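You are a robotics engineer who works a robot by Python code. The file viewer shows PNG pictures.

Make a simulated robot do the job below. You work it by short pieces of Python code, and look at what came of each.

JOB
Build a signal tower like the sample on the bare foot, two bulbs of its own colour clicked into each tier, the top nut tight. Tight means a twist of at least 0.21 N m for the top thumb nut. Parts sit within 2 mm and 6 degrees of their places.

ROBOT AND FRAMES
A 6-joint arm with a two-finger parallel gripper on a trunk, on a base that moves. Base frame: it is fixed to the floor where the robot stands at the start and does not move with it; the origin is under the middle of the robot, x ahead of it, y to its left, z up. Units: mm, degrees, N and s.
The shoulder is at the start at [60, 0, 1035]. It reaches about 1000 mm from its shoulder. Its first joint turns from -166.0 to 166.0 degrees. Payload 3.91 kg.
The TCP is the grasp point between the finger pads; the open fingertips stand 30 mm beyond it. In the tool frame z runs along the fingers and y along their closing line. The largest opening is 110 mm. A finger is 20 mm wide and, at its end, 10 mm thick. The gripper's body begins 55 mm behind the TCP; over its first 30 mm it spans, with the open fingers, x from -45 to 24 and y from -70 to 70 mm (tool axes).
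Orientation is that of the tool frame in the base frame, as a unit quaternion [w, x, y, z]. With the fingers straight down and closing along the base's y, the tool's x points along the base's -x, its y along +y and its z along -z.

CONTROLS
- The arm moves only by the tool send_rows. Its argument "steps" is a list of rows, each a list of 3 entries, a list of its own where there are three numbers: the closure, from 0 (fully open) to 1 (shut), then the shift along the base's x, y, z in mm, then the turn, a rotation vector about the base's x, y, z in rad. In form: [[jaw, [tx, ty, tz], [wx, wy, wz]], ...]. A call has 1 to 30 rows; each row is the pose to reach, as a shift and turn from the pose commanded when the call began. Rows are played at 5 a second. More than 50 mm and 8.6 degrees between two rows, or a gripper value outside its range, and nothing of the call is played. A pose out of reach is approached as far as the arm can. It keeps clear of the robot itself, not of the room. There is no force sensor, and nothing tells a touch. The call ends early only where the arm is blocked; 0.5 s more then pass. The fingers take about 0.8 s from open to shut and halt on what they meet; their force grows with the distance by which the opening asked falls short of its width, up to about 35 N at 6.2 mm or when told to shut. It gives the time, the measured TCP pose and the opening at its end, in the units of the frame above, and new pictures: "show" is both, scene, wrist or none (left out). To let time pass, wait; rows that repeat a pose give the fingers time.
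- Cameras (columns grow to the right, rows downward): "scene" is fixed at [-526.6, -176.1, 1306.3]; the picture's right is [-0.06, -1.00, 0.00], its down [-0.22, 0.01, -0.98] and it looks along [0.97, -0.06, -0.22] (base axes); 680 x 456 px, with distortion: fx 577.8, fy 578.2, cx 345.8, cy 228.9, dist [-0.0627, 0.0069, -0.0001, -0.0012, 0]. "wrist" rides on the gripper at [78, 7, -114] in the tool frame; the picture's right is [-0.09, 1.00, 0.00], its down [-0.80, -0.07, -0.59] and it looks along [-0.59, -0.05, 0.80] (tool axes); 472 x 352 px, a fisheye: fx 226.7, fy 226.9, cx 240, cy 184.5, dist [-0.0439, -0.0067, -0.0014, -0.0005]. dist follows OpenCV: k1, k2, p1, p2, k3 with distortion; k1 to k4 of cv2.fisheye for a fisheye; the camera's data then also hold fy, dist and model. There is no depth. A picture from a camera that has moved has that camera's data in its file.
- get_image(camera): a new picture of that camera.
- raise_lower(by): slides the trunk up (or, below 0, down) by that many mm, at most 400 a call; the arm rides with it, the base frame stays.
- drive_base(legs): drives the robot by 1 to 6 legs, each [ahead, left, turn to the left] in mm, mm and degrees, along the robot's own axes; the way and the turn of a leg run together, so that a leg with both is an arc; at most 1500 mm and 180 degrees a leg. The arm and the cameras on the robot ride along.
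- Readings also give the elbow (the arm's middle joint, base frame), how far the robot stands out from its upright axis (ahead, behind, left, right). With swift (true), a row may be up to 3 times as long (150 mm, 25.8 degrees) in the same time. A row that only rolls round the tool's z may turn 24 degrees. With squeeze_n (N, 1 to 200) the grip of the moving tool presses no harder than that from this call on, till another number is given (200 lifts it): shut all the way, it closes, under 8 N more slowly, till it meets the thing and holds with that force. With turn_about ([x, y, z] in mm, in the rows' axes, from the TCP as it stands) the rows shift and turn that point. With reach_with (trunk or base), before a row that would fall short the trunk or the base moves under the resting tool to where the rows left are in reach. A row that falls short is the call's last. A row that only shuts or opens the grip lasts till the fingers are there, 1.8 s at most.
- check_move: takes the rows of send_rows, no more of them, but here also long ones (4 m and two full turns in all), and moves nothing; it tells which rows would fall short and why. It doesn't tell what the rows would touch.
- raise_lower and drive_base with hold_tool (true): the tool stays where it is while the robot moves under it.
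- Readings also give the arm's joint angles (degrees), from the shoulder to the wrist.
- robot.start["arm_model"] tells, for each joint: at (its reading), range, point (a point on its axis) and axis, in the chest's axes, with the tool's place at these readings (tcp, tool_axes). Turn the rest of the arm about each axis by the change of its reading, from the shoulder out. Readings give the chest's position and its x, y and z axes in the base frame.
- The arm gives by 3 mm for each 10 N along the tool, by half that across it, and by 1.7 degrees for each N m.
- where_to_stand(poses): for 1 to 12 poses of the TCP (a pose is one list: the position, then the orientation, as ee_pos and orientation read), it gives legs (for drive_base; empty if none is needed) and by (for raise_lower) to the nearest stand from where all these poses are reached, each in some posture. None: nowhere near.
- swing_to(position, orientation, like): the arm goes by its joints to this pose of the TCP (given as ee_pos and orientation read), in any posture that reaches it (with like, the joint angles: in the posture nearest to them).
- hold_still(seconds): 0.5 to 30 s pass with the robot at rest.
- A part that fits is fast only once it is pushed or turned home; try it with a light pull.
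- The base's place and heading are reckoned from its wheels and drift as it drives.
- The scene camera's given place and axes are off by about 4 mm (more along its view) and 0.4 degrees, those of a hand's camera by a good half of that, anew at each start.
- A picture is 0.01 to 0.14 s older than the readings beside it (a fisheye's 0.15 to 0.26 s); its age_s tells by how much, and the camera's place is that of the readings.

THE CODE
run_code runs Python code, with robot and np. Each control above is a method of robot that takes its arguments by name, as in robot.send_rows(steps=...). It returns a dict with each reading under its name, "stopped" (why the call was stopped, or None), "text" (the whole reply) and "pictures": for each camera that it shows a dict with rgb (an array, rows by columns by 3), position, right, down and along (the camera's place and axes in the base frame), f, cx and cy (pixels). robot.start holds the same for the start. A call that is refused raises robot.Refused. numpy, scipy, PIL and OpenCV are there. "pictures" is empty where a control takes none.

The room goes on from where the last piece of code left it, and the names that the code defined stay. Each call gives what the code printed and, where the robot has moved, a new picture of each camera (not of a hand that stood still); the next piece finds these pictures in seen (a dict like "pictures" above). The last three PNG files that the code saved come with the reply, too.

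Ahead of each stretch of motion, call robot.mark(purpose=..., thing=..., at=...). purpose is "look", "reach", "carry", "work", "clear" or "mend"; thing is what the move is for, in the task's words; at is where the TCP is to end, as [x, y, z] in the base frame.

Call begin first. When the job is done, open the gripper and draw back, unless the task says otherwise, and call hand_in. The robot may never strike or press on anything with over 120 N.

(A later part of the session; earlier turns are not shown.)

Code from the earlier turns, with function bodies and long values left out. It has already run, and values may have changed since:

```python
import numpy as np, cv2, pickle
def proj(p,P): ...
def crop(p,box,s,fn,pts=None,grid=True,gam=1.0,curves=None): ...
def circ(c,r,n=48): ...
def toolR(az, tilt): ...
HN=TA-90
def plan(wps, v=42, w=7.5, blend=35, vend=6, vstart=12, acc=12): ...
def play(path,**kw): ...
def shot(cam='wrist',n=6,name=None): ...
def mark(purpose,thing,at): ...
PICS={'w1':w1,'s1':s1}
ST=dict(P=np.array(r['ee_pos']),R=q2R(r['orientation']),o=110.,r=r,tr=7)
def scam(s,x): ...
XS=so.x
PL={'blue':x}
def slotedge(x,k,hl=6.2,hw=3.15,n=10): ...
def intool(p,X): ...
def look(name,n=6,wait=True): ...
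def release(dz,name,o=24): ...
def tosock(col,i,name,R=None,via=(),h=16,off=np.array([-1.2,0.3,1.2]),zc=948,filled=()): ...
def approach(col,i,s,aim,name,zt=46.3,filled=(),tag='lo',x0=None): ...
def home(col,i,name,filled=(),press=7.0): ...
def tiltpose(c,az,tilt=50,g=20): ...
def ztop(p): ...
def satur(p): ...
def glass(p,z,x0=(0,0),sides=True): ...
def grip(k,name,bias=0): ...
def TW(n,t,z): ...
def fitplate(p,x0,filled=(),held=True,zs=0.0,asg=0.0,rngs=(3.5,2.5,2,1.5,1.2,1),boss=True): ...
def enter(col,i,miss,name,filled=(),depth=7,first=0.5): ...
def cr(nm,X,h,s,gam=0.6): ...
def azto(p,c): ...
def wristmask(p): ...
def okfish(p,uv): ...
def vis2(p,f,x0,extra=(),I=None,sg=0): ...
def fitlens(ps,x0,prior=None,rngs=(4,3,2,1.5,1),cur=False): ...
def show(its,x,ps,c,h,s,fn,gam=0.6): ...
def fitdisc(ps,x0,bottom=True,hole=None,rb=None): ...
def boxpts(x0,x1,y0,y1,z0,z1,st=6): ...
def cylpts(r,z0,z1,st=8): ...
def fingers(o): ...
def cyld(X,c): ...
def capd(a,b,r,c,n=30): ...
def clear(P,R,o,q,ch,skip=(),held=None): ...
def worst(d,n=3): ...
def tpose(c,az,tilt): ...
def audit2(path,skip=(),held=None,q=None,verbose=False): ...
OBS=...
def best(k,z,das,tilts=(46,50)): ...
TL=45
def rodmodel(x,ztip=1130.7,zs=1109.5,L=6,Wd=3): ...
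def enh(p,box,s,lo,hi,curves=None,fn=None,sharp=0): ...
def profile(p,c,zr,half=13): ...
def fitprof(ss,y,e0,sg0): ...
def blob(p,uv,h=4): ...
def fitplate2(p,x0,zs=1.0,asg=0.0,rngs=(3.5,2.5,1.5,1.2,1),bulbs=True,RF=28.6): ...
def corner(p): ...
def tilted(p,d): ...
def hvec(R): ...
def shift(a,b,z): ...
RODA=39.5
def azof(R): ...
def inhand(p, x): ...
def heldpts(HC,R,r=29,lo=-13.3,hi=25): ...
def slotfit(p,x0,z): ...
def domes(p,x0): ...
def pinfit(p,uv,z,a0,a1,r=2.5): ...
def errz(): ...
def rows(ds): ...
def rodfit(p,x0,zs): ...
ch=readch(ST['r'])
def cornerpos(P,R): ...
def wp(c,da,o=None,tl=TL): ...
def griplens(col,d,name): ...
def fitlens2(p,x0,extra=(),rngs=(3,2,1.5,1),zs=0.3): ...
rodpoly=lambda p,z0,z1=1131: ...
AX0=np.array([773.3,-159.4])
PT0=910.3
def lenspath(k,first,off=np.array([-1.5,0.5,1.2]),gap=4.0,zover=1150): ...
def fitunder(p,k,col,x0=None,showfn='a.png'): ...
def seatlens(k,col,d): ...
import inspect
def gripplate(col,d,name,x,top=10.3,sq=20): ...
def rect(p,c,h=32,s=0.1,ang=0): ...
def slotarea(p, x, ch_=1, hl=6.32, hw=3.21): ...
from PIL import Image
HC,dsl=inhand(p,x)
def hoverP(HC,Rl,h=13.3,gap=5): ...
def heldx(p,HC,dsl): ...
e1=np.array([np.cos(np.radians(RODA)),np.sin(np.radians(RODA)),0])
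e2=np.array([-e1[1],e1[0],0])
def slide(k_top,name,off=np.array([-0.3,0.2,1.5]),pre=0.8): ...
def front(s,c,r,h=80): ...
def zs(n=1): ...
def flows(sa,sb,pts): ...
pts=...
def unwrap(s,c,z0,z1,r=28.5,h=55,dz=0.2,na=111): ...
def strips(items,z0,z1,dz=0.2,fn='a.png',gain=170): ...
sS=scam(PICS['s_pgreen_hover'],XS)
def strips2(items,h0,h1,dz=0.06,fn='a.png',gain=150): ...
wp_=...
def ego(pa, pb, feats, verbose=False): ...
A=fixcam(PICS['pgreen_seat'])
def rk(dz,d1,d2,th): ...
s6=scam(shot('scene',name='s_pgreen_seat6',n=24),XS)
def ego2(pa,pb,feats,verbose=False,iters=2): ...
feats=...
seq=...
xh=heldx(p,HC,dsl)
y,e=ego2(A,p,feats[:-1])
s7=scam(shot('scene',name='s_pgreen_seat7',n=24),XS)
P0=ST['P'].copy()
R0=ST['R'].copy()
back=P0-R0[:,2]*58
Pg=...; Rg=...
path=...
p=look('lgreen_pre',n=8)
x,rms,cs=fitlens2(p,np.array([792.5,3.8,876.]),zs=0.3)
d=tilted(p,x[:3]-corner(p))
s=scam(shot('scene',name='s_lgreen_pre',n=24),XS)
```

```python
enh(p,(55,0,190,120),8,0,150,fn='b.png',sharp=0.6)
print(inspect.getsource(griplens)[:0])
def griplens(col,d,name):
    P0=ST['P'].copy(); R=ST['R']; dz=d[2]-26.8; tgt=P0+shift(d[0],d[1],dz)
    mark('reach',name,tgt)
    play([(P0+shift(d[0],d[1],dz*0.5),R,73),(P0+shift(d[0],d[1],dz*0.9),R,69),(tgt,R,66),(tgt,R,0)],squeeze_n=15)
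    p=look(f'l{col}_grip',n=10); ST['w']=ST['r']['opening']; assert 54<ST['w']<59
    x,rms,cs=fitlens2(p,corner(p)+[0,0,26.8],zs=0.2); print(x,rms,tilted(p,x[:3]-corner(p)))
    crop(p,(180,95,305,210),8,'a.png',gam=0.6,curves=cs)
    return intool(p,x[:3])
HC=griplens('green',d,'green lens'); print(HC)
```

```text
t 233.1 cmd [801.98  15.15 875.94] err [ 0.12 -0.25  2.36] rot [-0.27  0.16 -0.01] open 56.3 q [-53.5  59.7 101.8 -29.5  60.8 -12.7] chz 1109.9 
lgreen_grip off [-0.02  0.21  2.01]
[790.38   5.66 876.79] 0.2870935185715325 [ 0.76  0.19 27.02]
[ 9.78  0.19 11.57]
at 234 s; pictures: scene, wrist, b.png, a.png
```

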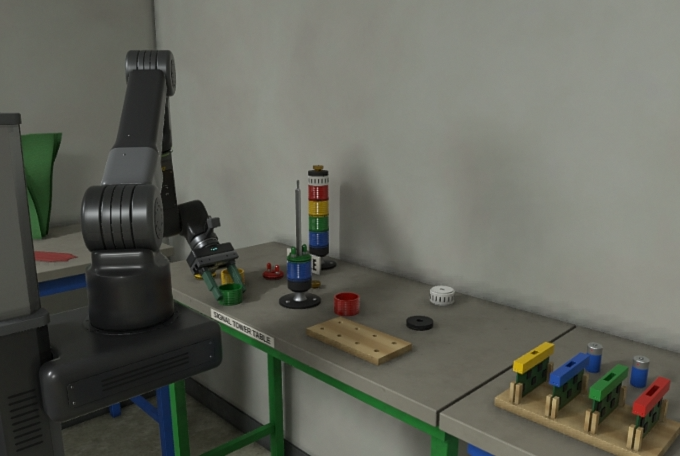

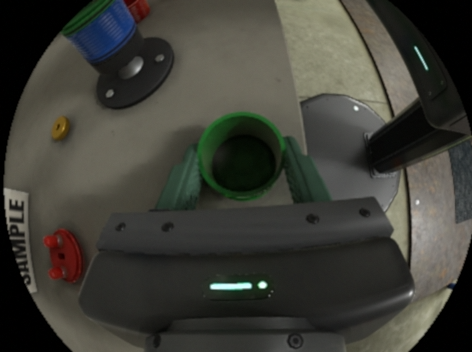

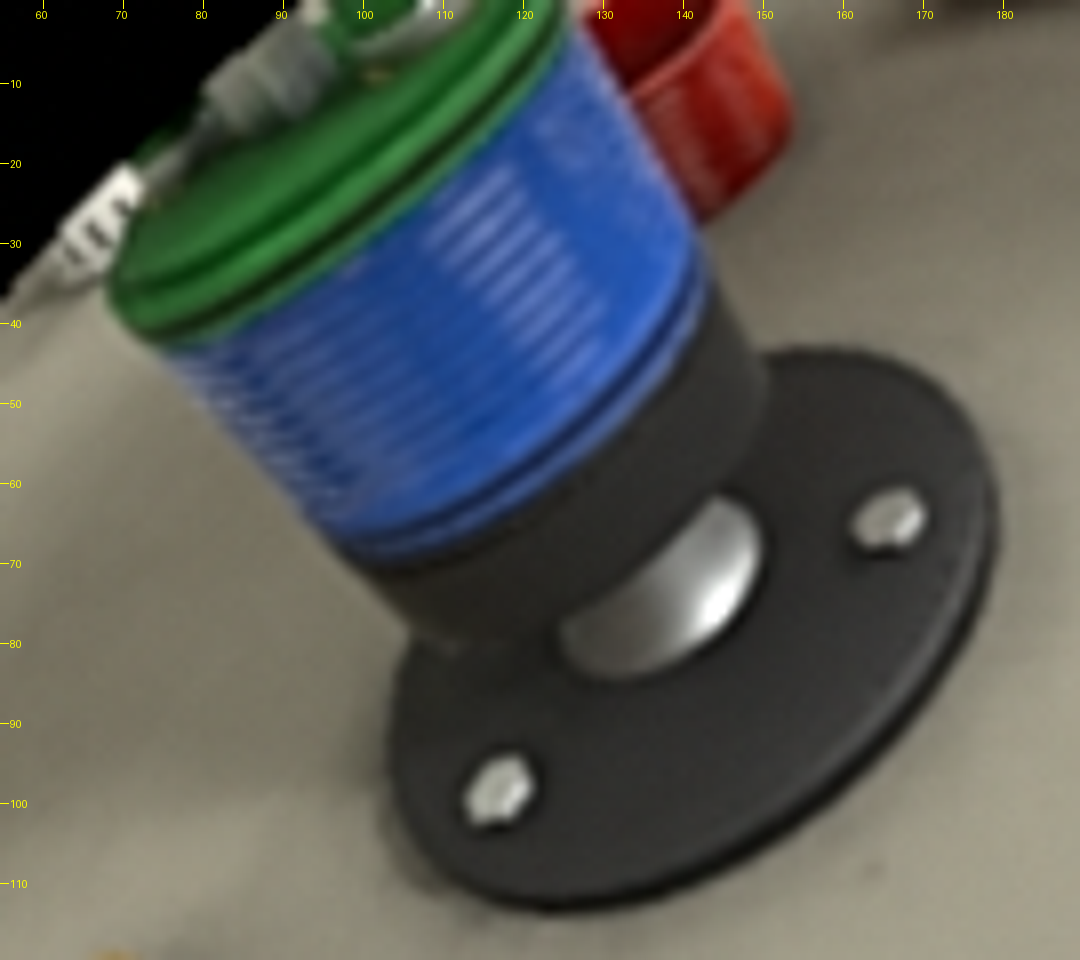

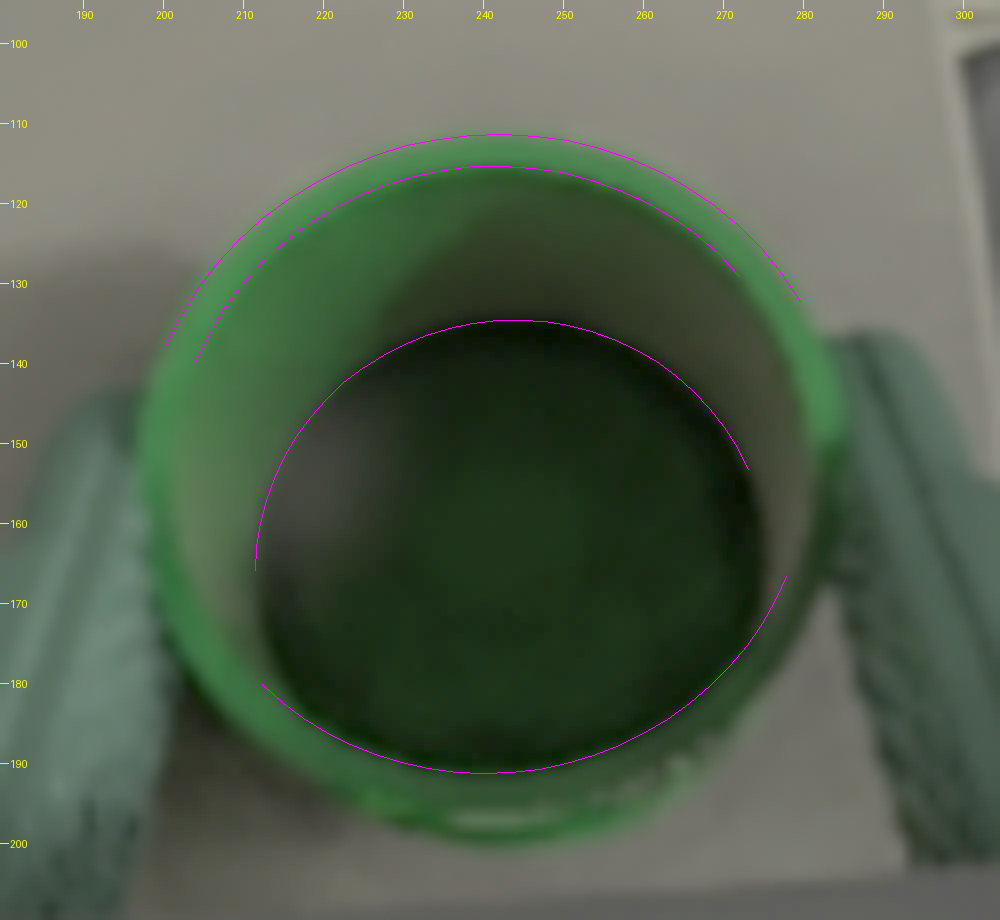

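```python
PITCH=43.8
OBS.pop('l_green',None)
P0=ST['P'].copy(); R0=ST['R'].copy(); Rl=R0
path,tgt=lenspath(1,[(P0+[0,0,70],R0,None),(np.array([796,-70,1150.]),R0,None)],off=np.array([-0.4,0.3,1.8]),gap=1.8)
# slow last part
path=plan([(P0+[0,0,70],R0,None),(np.array([796,-70,1150.]),R0,None),(tgt*[1,1,0]+[0,0,1205],Rl,None),(tgt+[0,0,8],Rl,None)],blend=50,vstart=6,vend=8)+[(tgt+[0,0,3],Rl,0),(tgt,Rl,0)]
print(len(path),audit2(path[1:],held=None,skip=()))
for P,R,o in path:
    c=P+R@HC; print(np.round(c-[0,0,36],1),round(np.hypot(*(c[:2]-AX0)),1))
```

```text
rows 19 ok True [('tower', 4), ('l_yellow', 45), ('table', 77), ('p_yellow', 99), ('p_red', 116)] qend [-31.  47. 100. -41.  67. -31.] max dq [4. 5. 3. 2. 5. 5.]
20 (True, np.float64(4.23072911623197), array([-31.33,  46.7 , 100.  , -41.32,  66.8 , -30.9 ]))
[790.4   5.5 850. ] 165.8
[790.4   5.5 872.5] 165.8
[790.2   2.6 905.6] 162.9
[789.4  -9.1 943.7] 151.1
[788.3 -24.7 981. ] 135.5
[ 787.2  -40.3 1018.4] 119.9
[ 786.1  -55.9 1055.7] 104.3
[ 784.7  -73.2 1091.7] 87.0
[ 781.9  -97.3 1121.9] 62.6
[ 777.9 -128.1 1145.4] 31.7
[ 774.9 -150.7 1148.1] 8.9
[ 773.7 -159.6 1124.5] 0.4
[ 773.7 -159.7 1084.3] 0.5
[ 773.7 -159.7 1046.5] 0.5
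[ 773.7 -159.7 1015.3] 0.5
[ 773.7 -159.7  990.9] 0.5
[ 773.7 -159.7  973.2] 0.5
[ 773.7 -159.7  962.1] 0.5
[ 773.7 -159.7  957.1] 0.5
[ 773.7 -159.7  954.1] 0.5
at 234 s; pictures: none, as the robot has not moved
```

```python
mark('carry','green lens',tgt)
play(path)
p=look('lgreen_low',n=12)
x,d=fitunder(p,1,'green'); print('gap',(p['Pm']+p['Rm']@HC)[2]-36-(PT0+PITCH))
s=scam(shot('scene',name='s_lgreen_low',n=16),XS); u,v=proj(s,[773,-159,PT0+PITCH])[0].round()
enh(s,(u-20,v-25,u+20,v+25),18,0,170,fn='b.png',sharp=0.5)
```

```text
t 237.9 cmd [ 785.3  -150.04  991.37] err [-1.7   0.44  0.43] rot [-0.23  0.17  0.08] open 56.3 q [-31.5  46.3 100.5 -41.5  67.  -30.6] chz 1110.1 
lgreen_low off [-2.38  0.41  0.8 ]
lens [ 771.41 -159.3   990.92] 0.22 by grip [ 771.32 -159.3   990.96] plate by rings [ 772.28 -159.81  954.1   129.14] 0.12 plate from lens [-0.4  -1.01 -0.86]
gap 0.8616088584028603
at 238 s; pictures: scene, wrist, a.png, b.png
```

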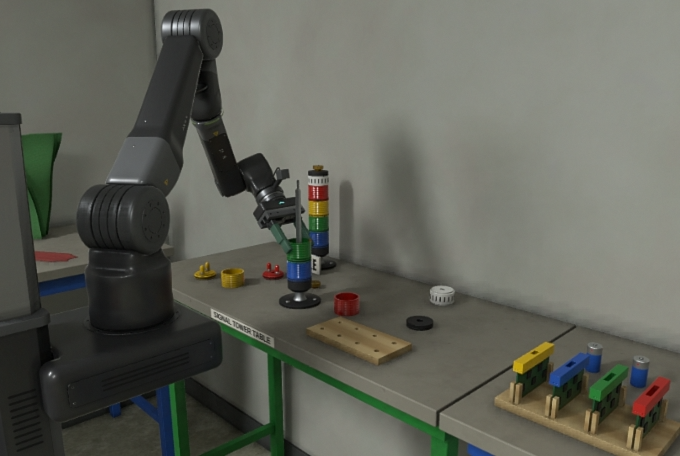

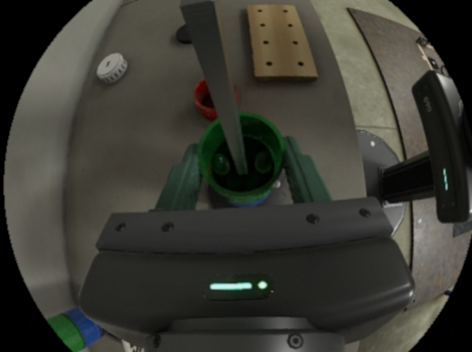

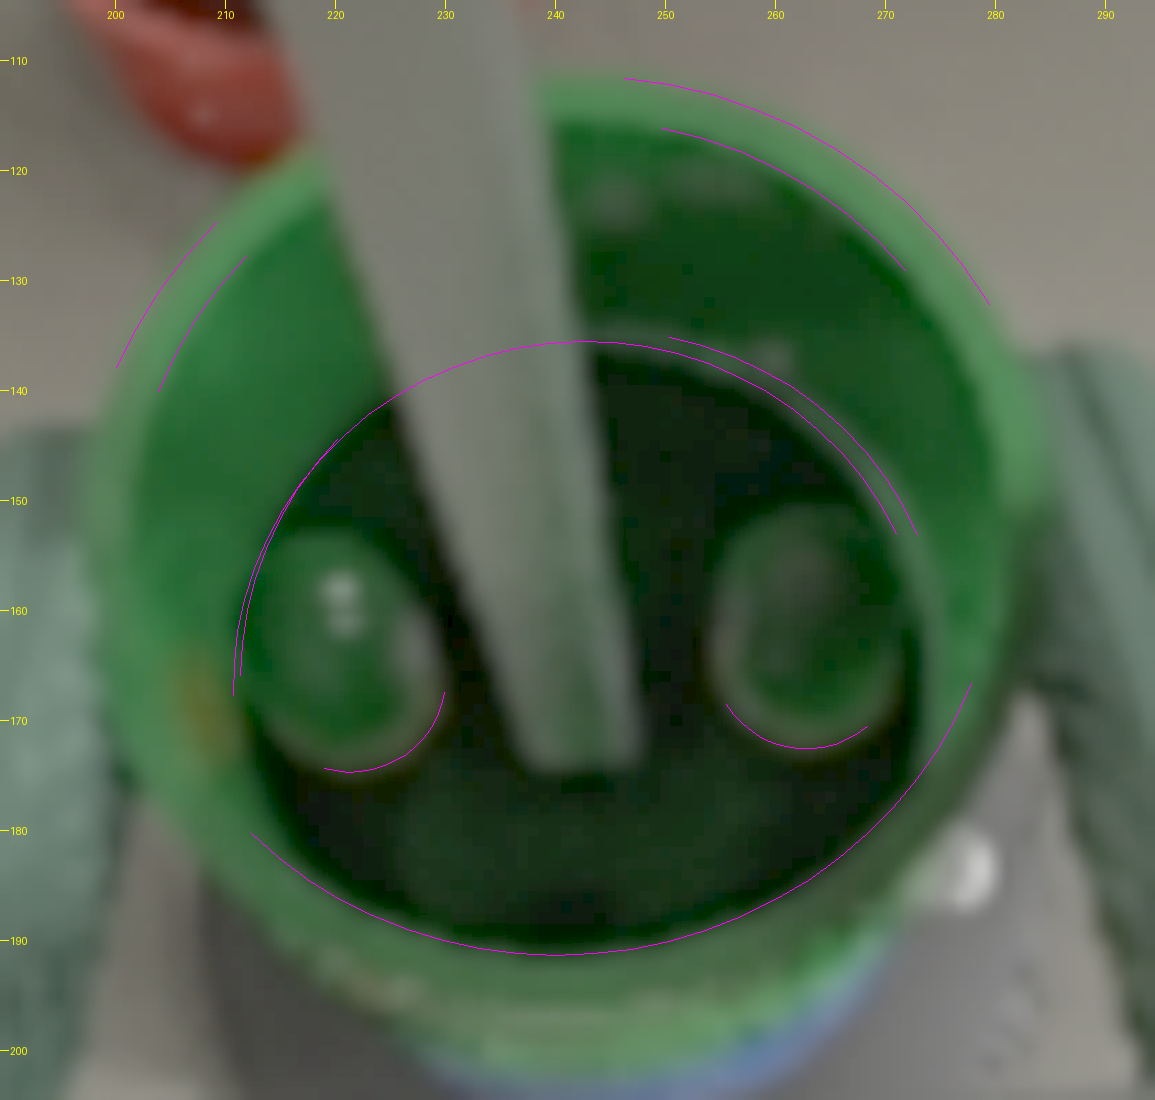

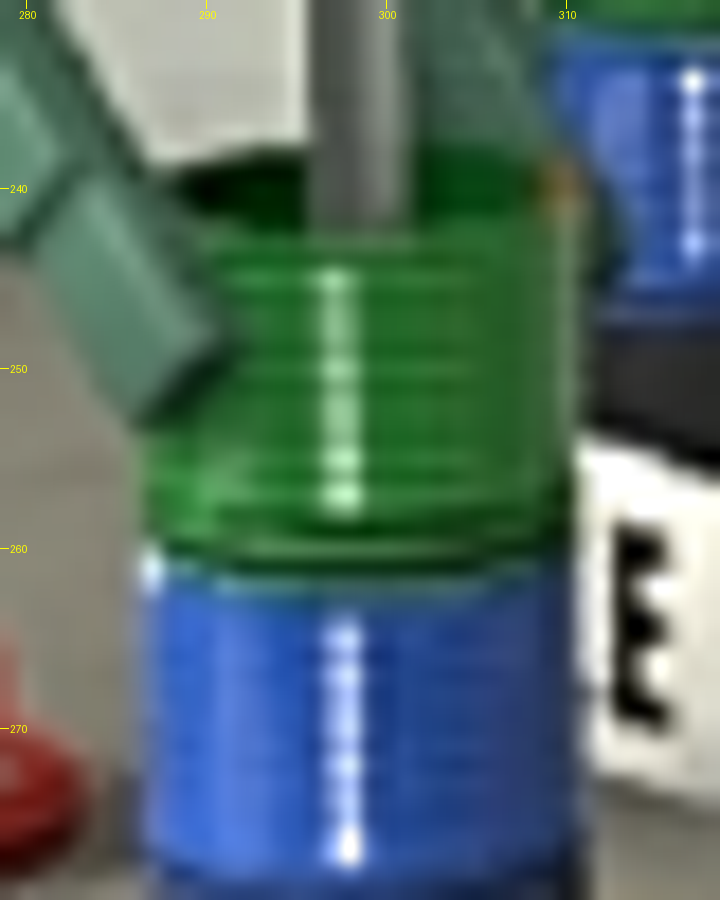

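```python
pa=p; sa=s
mark('carry','green lens',ST['P']+shift(-0.6,-0.75,-5))
rows([(-0.6,-0.75,-0.3),(-0.6,-0.75,-1.6),(-0.6,-0.75,-3.0)])
p=look('lgreen_in',n=12)
x,d=fitunder(p,1,'green'); print('gap',(p['Pm']+p['Rm']@HC)[2]-36-(PT0+PITCH))
def autofeats(p):
    F=[]
    def add(X,h):
        u,v=proj(p,np.array(X,float))[0]
        if 25<u<450 and 12<v<200: F.append(((int(u),int(v)),X[2],h))
    if 'buz' in OBS: add([746.3,-495.3,862],13)
    if 'cap' in OBS: add([603.6,-412,850],12)
    for b in OBS['board'][::2]: add([b[0],b[1],853],9)
    for uv in [(430,130),(440,160),(425,215),(385,40),(405,70),(410,250)]: F.append((uv,0,9))
    return F
F=autofeats(pa); print(F)
s=scam(shot('scene',name='s_lgreen_in',n=16),XS); u,v=proj(s,[773,-159,PT0+PITCH])[0].round()
flows(sa,s,[('body',(278,212),10),('finger',(285,244),6),('lens top',(303,241),3)])
enh(s,(u-20,v-25,u+20,v+25),18,0,170,fn='b.png',sharp=0.5)
```

```text
t 239.3 cmd [ 786.24 -150.22  988.37] err [-1.14  0.62  1.33] rot [-0.29  0.04  0.14] open 56.3 q [-31.7  46.7 100.4 -41.5  66.8 -30.3] chz 1110.0 
lgreen_in off [-0.94  0.29  1.5 ]
lens [ 773.81 -159.58  988.67] 0.23 by grip [ 773.74 -159.63  988.66] plate by rings [ 773.53 -160.76  954.1   129.37] 0.2 plate from lens [ 0.89 -0.72  1.44]
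gap -1.443449514341637
[((108, 67), 862, 13), ((189, 30), 850, 12), ((262, 24), 853, 9), ((265, 42), 853, 9), ((268, 63), 853, 9), ((430, 130), 0, 9), ((440, 160), 0, 9), ((425, 215), 0, 9), ((385, 40), 0, 9), ((405, 70), 0, 9), ((410, 250), 0, 9)]
body [-0.3   1.16]
finger [-0.19  1.22]
lens top [-0.1  1.1]
at 240 s; pictures: scene, wrist, a.png, b.png
```

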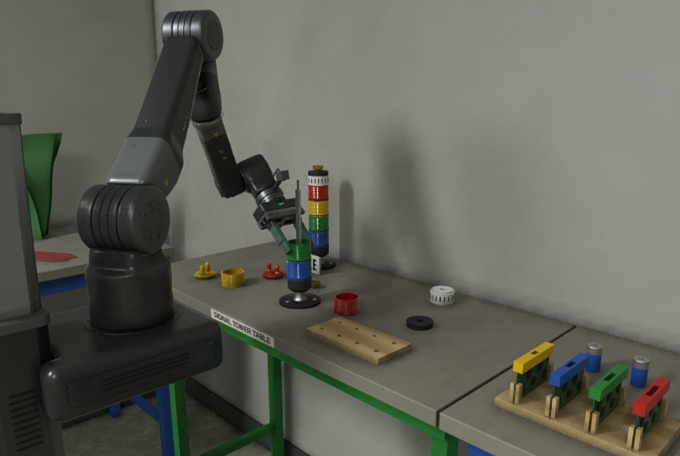

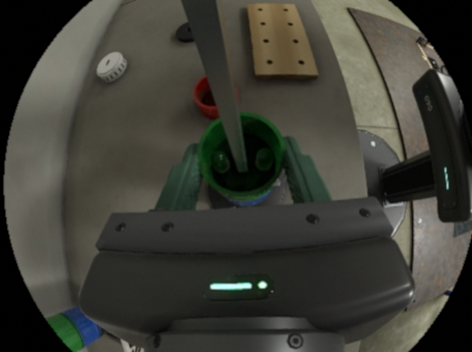

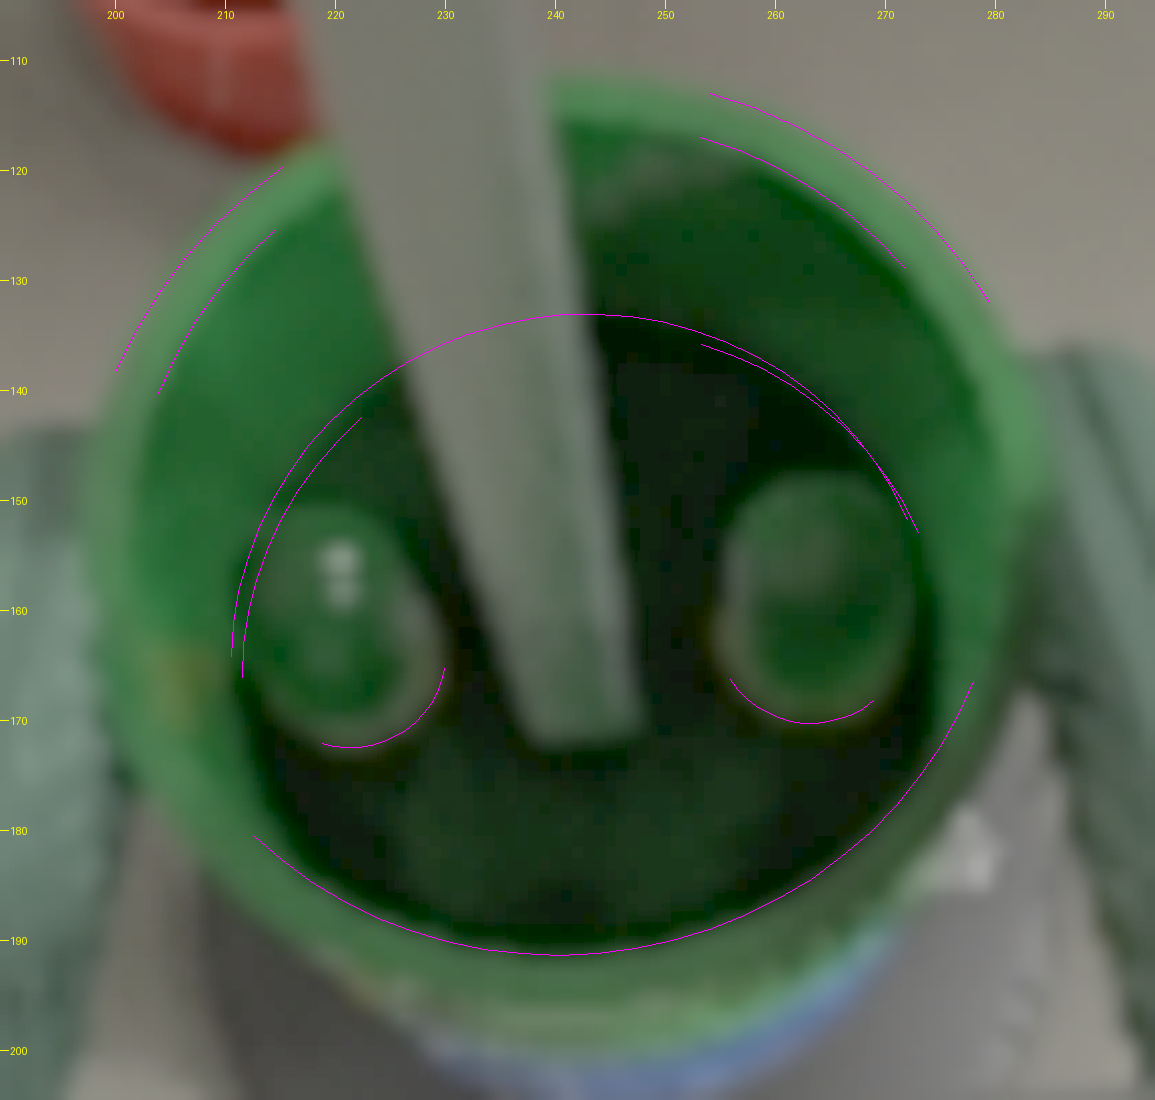

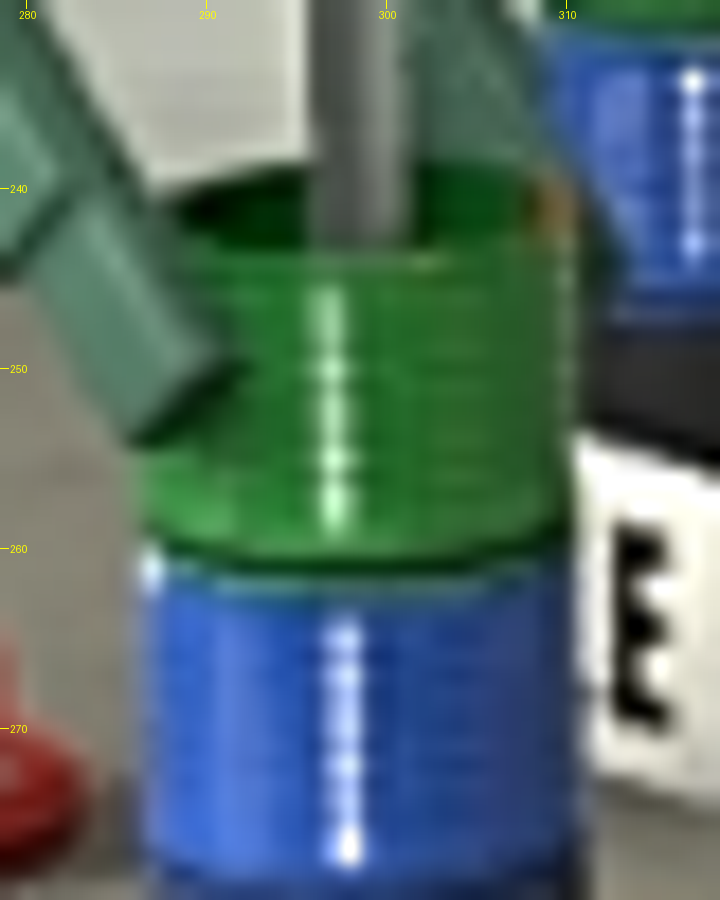

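```python
sb=s
rows([(0,0,-1.5),(0,0,-2.8)])
p=look('lgreen_seat',n=12)
x,d=fitunder(p,1,'green'); print('gap',(p['Pm']+p['Rm']@HC)[2]-36-(PT0+PITCH))
s=scam(shot('scene',name='s_lgreen_seat',n=24),XS)
flows(sa,s,[('body',(278,212),10),('finger',(285,244),6),('lens top',(303,241),3)])
strips2([(scam(PICS['s_lblue_seat2'],XS),AX0,PT0),(s,AX0,PT0+44),(sb,AX0,PT0+44),(s,AX0,PT0)],-16,40,dz=0.07,fn='b.png')
```

```text
t 240.4 cmd [ 786.24 -150.22  985.57] err [-0.84  0.62  3.93] rot [-0.14  0.43 -0.13] open 56.3 q [-31.7  46.9 100.2 -41.4  67.  -30.5] chz 1110.2 
lgreen_seat off [-1.66  0.35  3.75]
lens [ 772.99 -159.43  988.19] 0.28 by grip [ 772.98 -159.53  988.18] plate by rings [ 772.21 -160.59  954.1   129.16] 0.18 plate from lens [ 1.27 -0.3   1.92]
gap -1.9154475523495194
body [-0.46  1.29]
finger [-0.23  1.23]
lens top [-0.16  1.11]
at 241 s; pictures: scene, wrist, a.png, b.png
```

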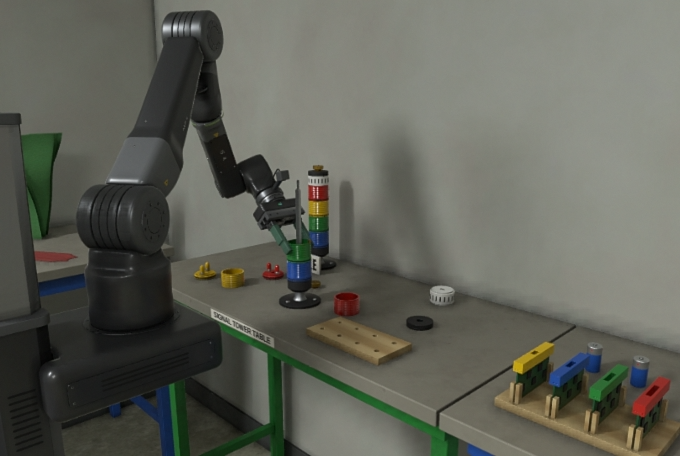

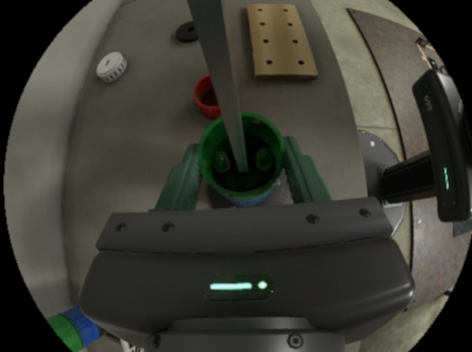

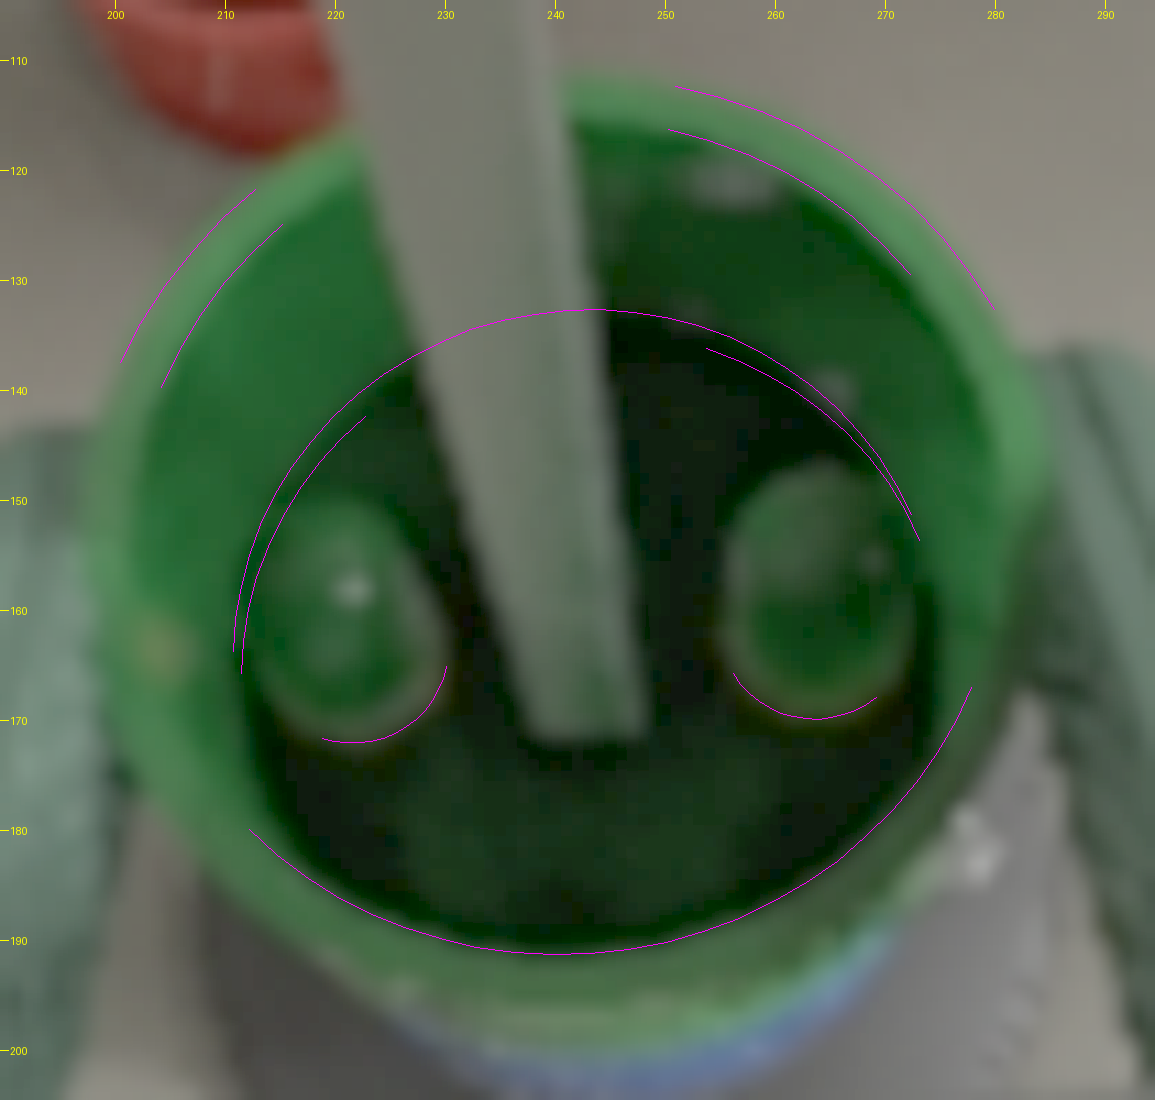

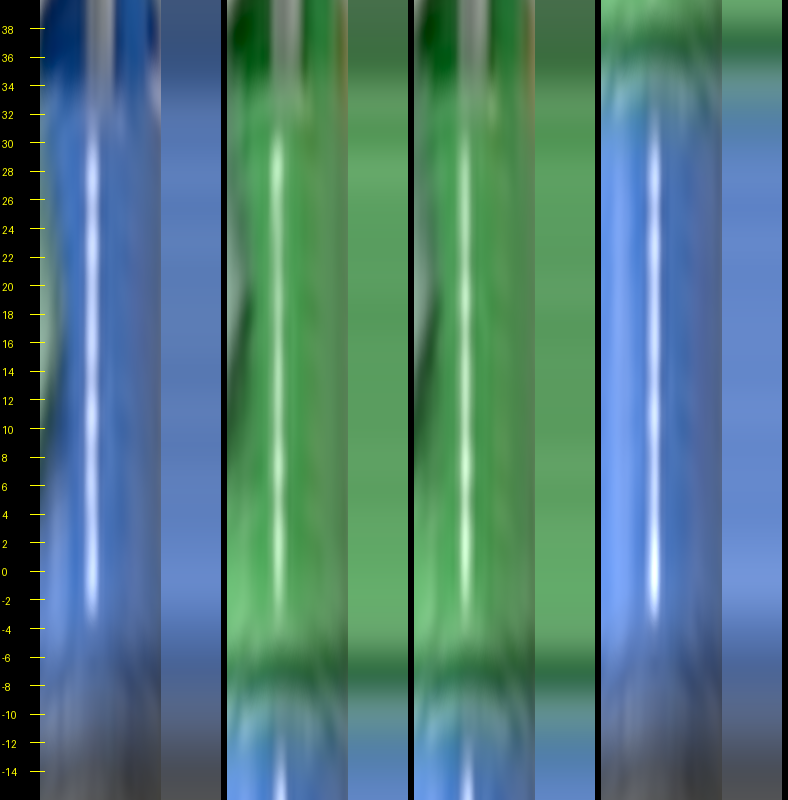

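```python
PITCH=44.0
OBS['tower']=[OBS['tower'][0],(773,-159.3,29,987.5),OBS['tower'][2]]
best('p_yellow',842.5,[-70,-60,-54,-50,-40],tilts=(45,))
P0=ST['P'].copy(); R0=ST['R'].copy()
back=P0+[0,0,2]-R0[:,2]*58; g=PL['yellow']
for da in (-54,):
    Pg,Rg=tpose([g[0],g[1],856.5],HN+da,TL)
    path=plan([(back,R0,76),(np.array([900,-10,1020.]),toolR(HN-70,TL),76),(Pg+[0,0,65]-hvec(Rg)*0,Rg,76),(Pg,Rg,76)],blend=45,vstart=8,vend=5)
    print(da,len(path),audit2(path[3:],skip=('p_yellow',)))
```

```text
p_yellow 45 -70 [([-64, 70, 70, -32, 77, -29], [('table', 38), ('l_yellow', 65), ('p_red', 128)])]
p_yellow 45 -60 [([-65, 69, 75, -38, 70, -31], [('table', 38), ('l_yellow', 59), ('p_red', 136)])]
p_yellow 45 -54 [([-66, 67, 79, -42, 66, -31], [('table', 38), ('l_yellow', 54), ('p_red', 141)])]
p_yellow 45 -50 [([-66, 67, 82, -45, 64, -32], [('table', 38), ('l_yellow', 51), ('p_red', 143)])]
p_yellow 45 -40 [([-67, 65, 88, -54, 57, -31], [('table', 38), ('l_yellow', 43), ('p_red', 143)])]
rows 11 ok True [('p_yellow', 49), ('table', 52), ('l_yellow', 54), ('tower', 66), ('p_red', 107)] qend [-66.  66.  79. -42.  67. -32.] max dq [12.  3.  5.  4.  7.  3.]
-54 14 (True, np.float64(49.37220989897725), array([-66.24,  66.03,  79.5 , -41.75,  67.31, -32.2 ]))
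at 241 s; pictures: none, as the robot has not moved
```

```python
mark('clear','green lens',back)
play([(P0+[0,0,2],R0,0),(P0+[0,0,2],R0,76)])
path=plan([(back,R0,76),(np.array([900,-10,1020.]),toolR(HN-70,TL),76),(Pg+[0,0,65],Rg,76),(Pg,Rg,76)],blend=45,vstart=8,vend=5)
mark('reach','yellow plate',Pg)
play(path)
p=look('pyellow_pre',n=8); p['col']='yellow'
x,rms,cs=fitplate2(p,PL['yellow'].copy(),0.3); d=tilted(p,x[:3]-corner(p)); print(x,rms,d,slotarea(p,x,3))
crop(p,(180,95,305,210),8,'a.png',gam=0.8,curves=cs)
s=scam(shot('scene',name='s_pyellow_pre',n=24),XS)
strips([(sS,(1078,-216)),(s,AX0)],885,1010,dz=0.14,fn='b.png')
```

```text
t 241.8 cmd [ 786.24 -150.22  987.57] err [-1.34  0.22  1.43] rot [ 0.24 -0.04  0.07] open 76.3 q [-31.5  46.7 100.2 -41.1  66.6 -30.9] chz 1110.0 
t 245.0 cmd [994.1  110.65 884.78] err [-1.    1.95  2.52] rot [-0.03  0.23 -0.39] open 76.3 q [-66.3  65.7  79.6 -41.4  67.7 -32.3] chz 1108.4 
pyellow_pre off [-0.84  1.55  1.48]
[989.71  95.2  853.28 -15.51] 0.29118661422874614 [ 3.19 -0.75 -4.71] (array([989.8 ,  95.85, -17.32,   5.4 ,   3.04,   0.9 ]), np.float64(2.3777535392488396))
at 246 s; pictures: scene, wrist, a.png, b.png
```

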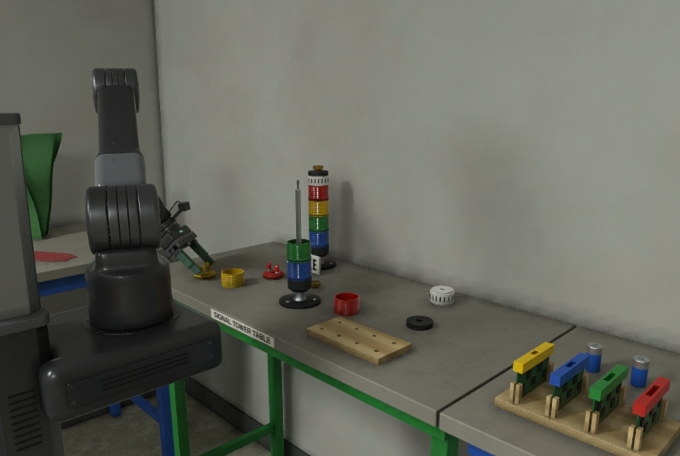

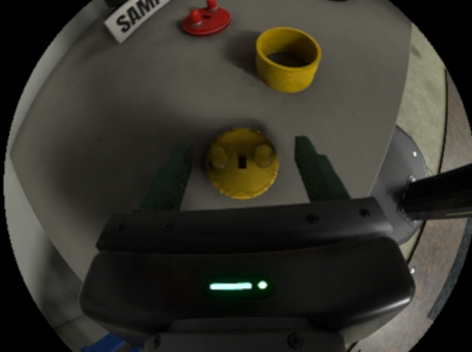

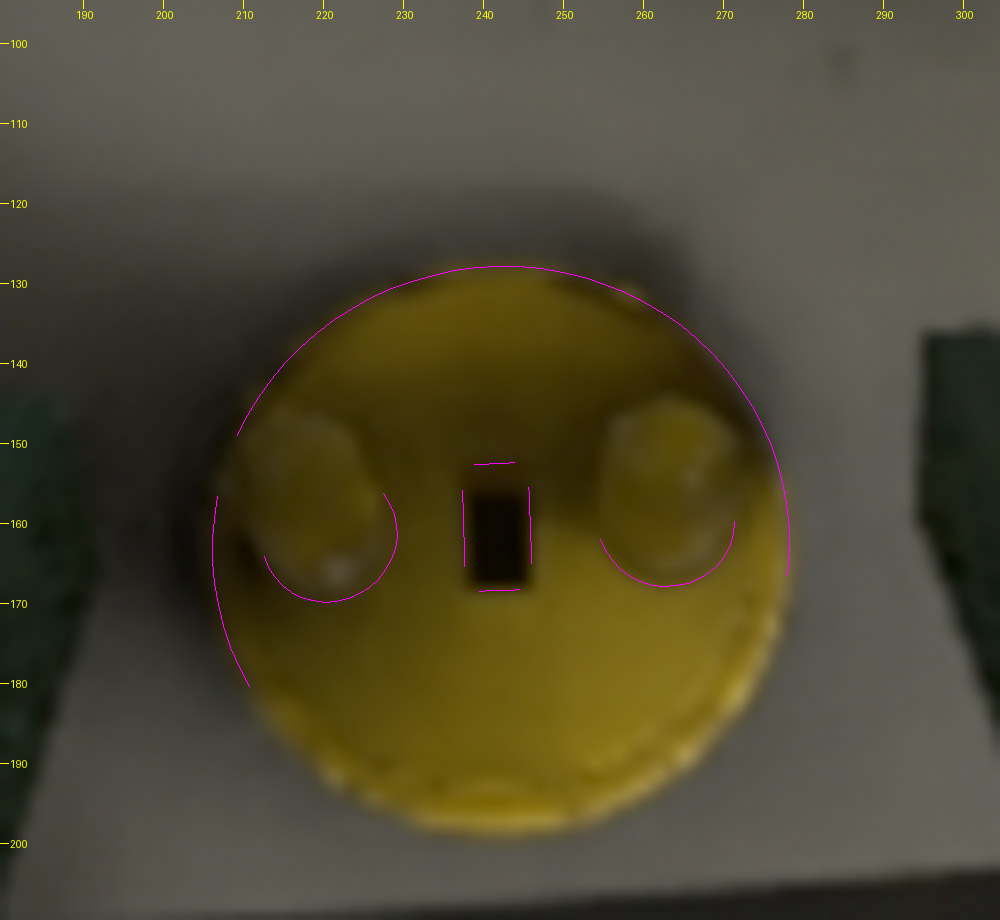

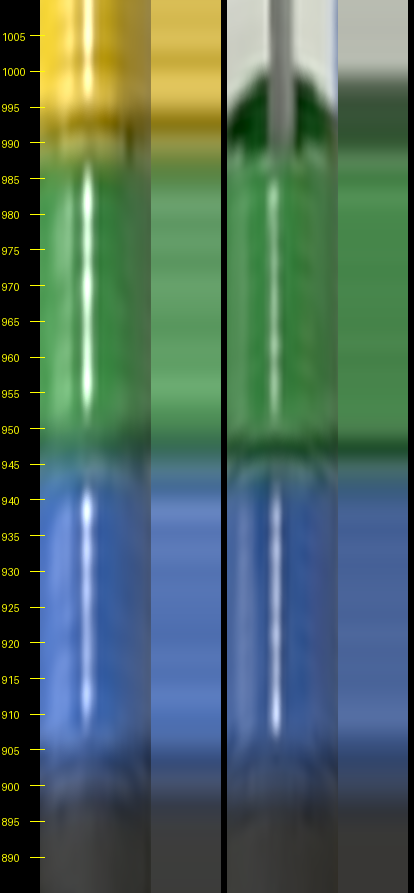

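```python
p=gripplate('yellow',d,'yellow plate',x)
x,rms,cs=fitplate2(p,x,0.3); print(x,rms,tilted(p,x[:3]-corner(p)))
print('domes',domes(p,x),'slot',slotfit(p,x,x[2]),slotarea(p,x,3))
HC,dsl=inhand(p,x); print(HC,dsl)
crop(p,(190,105,295,205),10,'a.png',gam=0.6,curves=cs)
def showrect(p,x,fn='b.png',hi=140):
    Ir,g=rect(p,x,h=30,s=0.06,ang=x[3]+90)
    Ir=(255*(np.clip(Ir,0,255)/hi).clip(0,1)**0.7).astype(np.uint8).copy()
    for sx in (-3.2,3.2): cv2.line(Ir,(int((sx+30)/0.06),300),(int((sx+30)/0.06),700),(255,0,255),1)
    cv2.line(Ir,(0,500),(1000,500),(255,0,255),1)
    Image.fromarray(Ir).save(fn)
showrect(p,x)
```

```text
t 247.3 cmd [994.08 107.38 869.77] err [ 0.32  1.02 -0.17] rot [-0.12  0.14  0.  ] open 57.2 q [-65.9  67.3  79.6 -42.5  66.2 -31.4] chz 1108.3 
pyellow_grip off [-0.25  1.29  0.38]
opening 57.0
[990.04  94.67 852.93 -20.98] 0.3509365722276699 [ 0.25  0.4  11.01]
domes (np.float64(-16.399764996357714), np.float64(32.6147139200629), array([990.46,  94.57])) slot (array([989.96,  94.59, -18.83]), 0.4830550387491139) (array([990.33,  95.97, -15.08,   5.  ,   2.85,   0.78]), np.float64(1.4678217694697864))
[-2.02  0.4  22.42] -7.433595349036921
at 248 s; pictures: scene, wrist, a.png, b.png
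```

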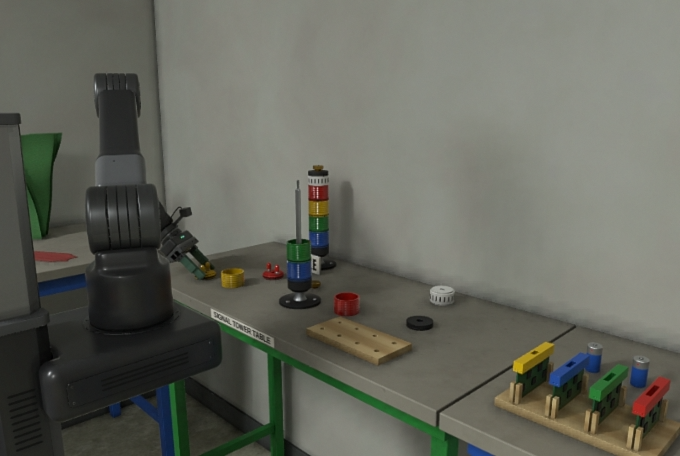

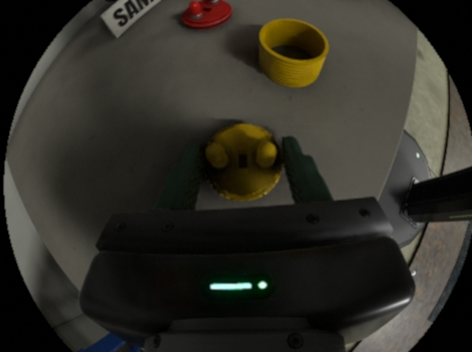

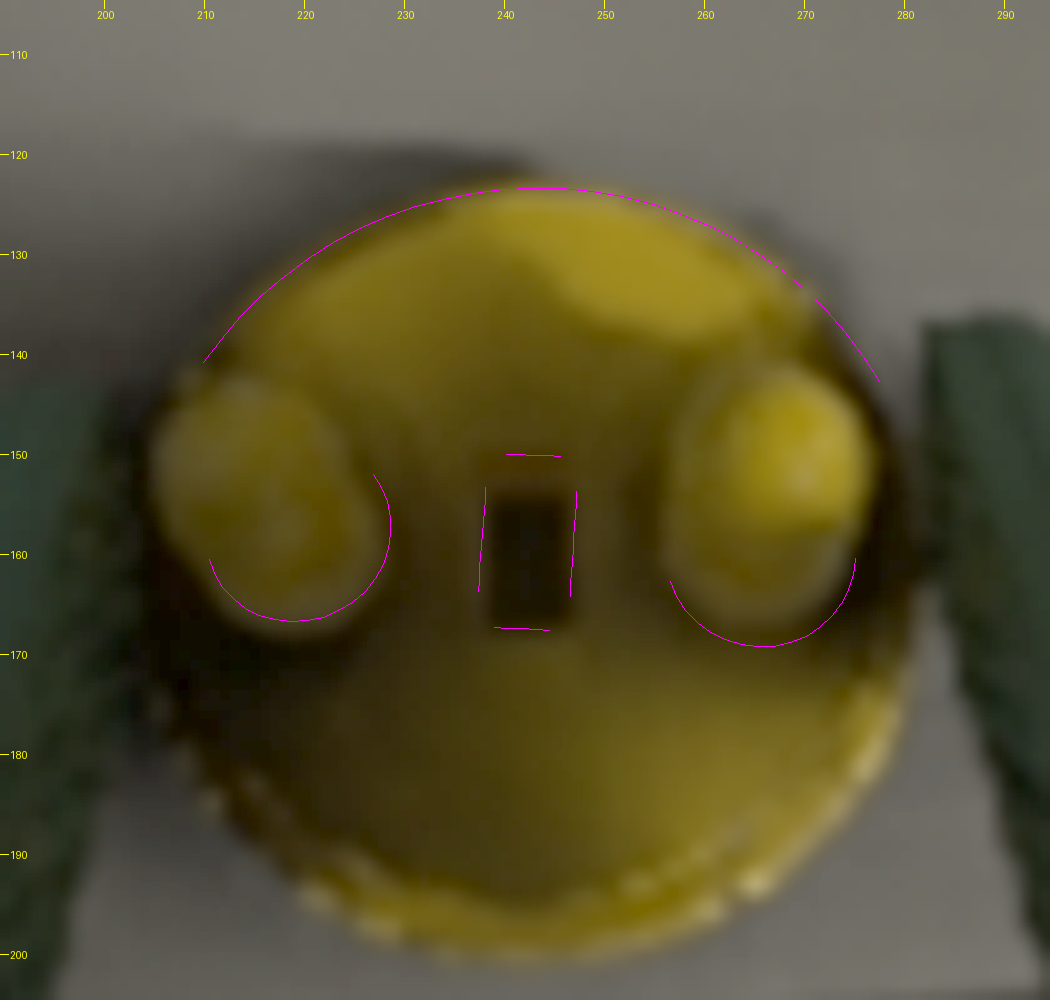

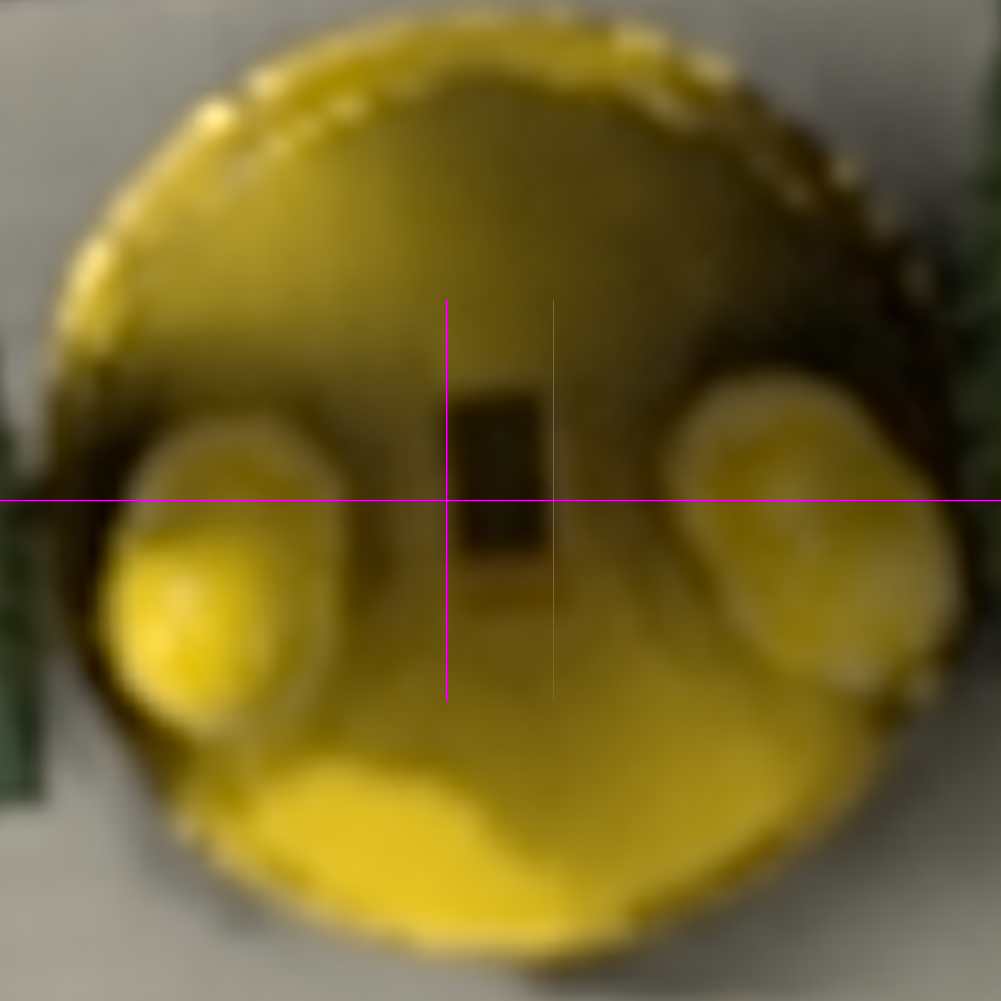

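```python
x[3]=-15.7; x[:2]=[990.2,94.65]; HC,dsl=inhand(p,x); print(HC,dsl)
OBS.pop('p_yellow',None)
Rl=toolR(RODA-180-dsl,TL)
TIP=np.array([774.4,-159.9,1130.8]); OFFR=np.array([0,0.3,1.8])
Ph=hoverP(HC,Rl); P0=ST['P'].copy(); R0=ST['R'].copy(); print(Ph)
held=heldpts(HC,R0)
wps=[(P0+[0,0,60],R0,None),(np.array([900,-20,1110.]),toolR(HN-72,TL),None),(Ph+[24,26,20],Rl,None),(Ph+[0,0,10],Rl,None),(Ph,Rl,None)]
path=plan(wps,blend=40,vstart=6,vend=4)
print(len(path),audit2(path[1:],held=held))
print([(np.round(P+R@HC,0).tolist()) for P,R,o in path[-7:]])
```

```text
[-2.02  0.24 22.41] -2.1531419370926415
[ 785.33 -150.8  1164.58]
rows 15 ok True [('tower', 19), ('l_yellow', 48), ('table', 72), ('p_red', 114), ('sample', 179)] qend [-32.  29.  92. -38.  86. -48.] max dq [4. 4. 2. 1. 3. 2.]
16 (True, np.float64(19.145031930445704), array([-31.55,  29.34,  92.4 , -37.88,  85.72, -47.75]))
[[858.0, -70.0, 1120.0], [834.0, -96.0, 1139.0], [813.0, -119.0, 1156.0], [796.0, -137.0, 1164.0], [782.0, -152.0, 1160.0], [775.0, -160.0, 1154.0], [774.0, -160.0, 1147.0]]
at 248 s; pictures: none, as the robot has not moved
```

```python
mark('carry','yellow plate',Ph)
play(path)
p=look('pyellow_hover',n=12); p['col']='yellow'
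xh=heldx(p,HC,dsl); print('by grip',xh,'gap',xh[2]-13.3-TIP[2])
x,rms,cs=fitplate2(p,xh,2.0); print(x,rms,inhand(p,x),'domes',domes(p,xh))
showrect(p,xh,'a.png',hi=200)
def slotview(p,xh,fn='b.png',hi=180,pin=None):
    cs=[proj(p,circ([xh[0],xh[1],1130.8],2.5,24))]+[proj(p,slotedge(xh,k)) for k in range(4)]
    enh(p,(228,143,258,173),30,0,hi,curves=cs,fn=fn,sharp=0.8)
slotview(p,xh)
```

```text
t 251.5 cmd [ 785.33 -150.8  1164.58] err [-1.13  0.9  -0.38] rot [ 0.03  0.18 -0.09] open 57.0 q [-32.   29.2  92.8 -37.9  86.  -47.2] chz 1109.5 
pyellow_hover off [-1.8   0.67  0.17]
by grip [ 772.53 -159.53 1147.52  -50.68] gap 3.4166514678879594
[ 772.22 -159.53 1147.6   -49.39] 0.24494025669168185 (array([-1.8 ,  0.45, 22.51]), np.float64(-0.8645562566155149)) domes (np.float64(-51.363953702422236), np.float64(32.794466049643994), array([ 772.78, -159.25]))
at 252 s; pictures: scene, wrist, a.png, b.png
```

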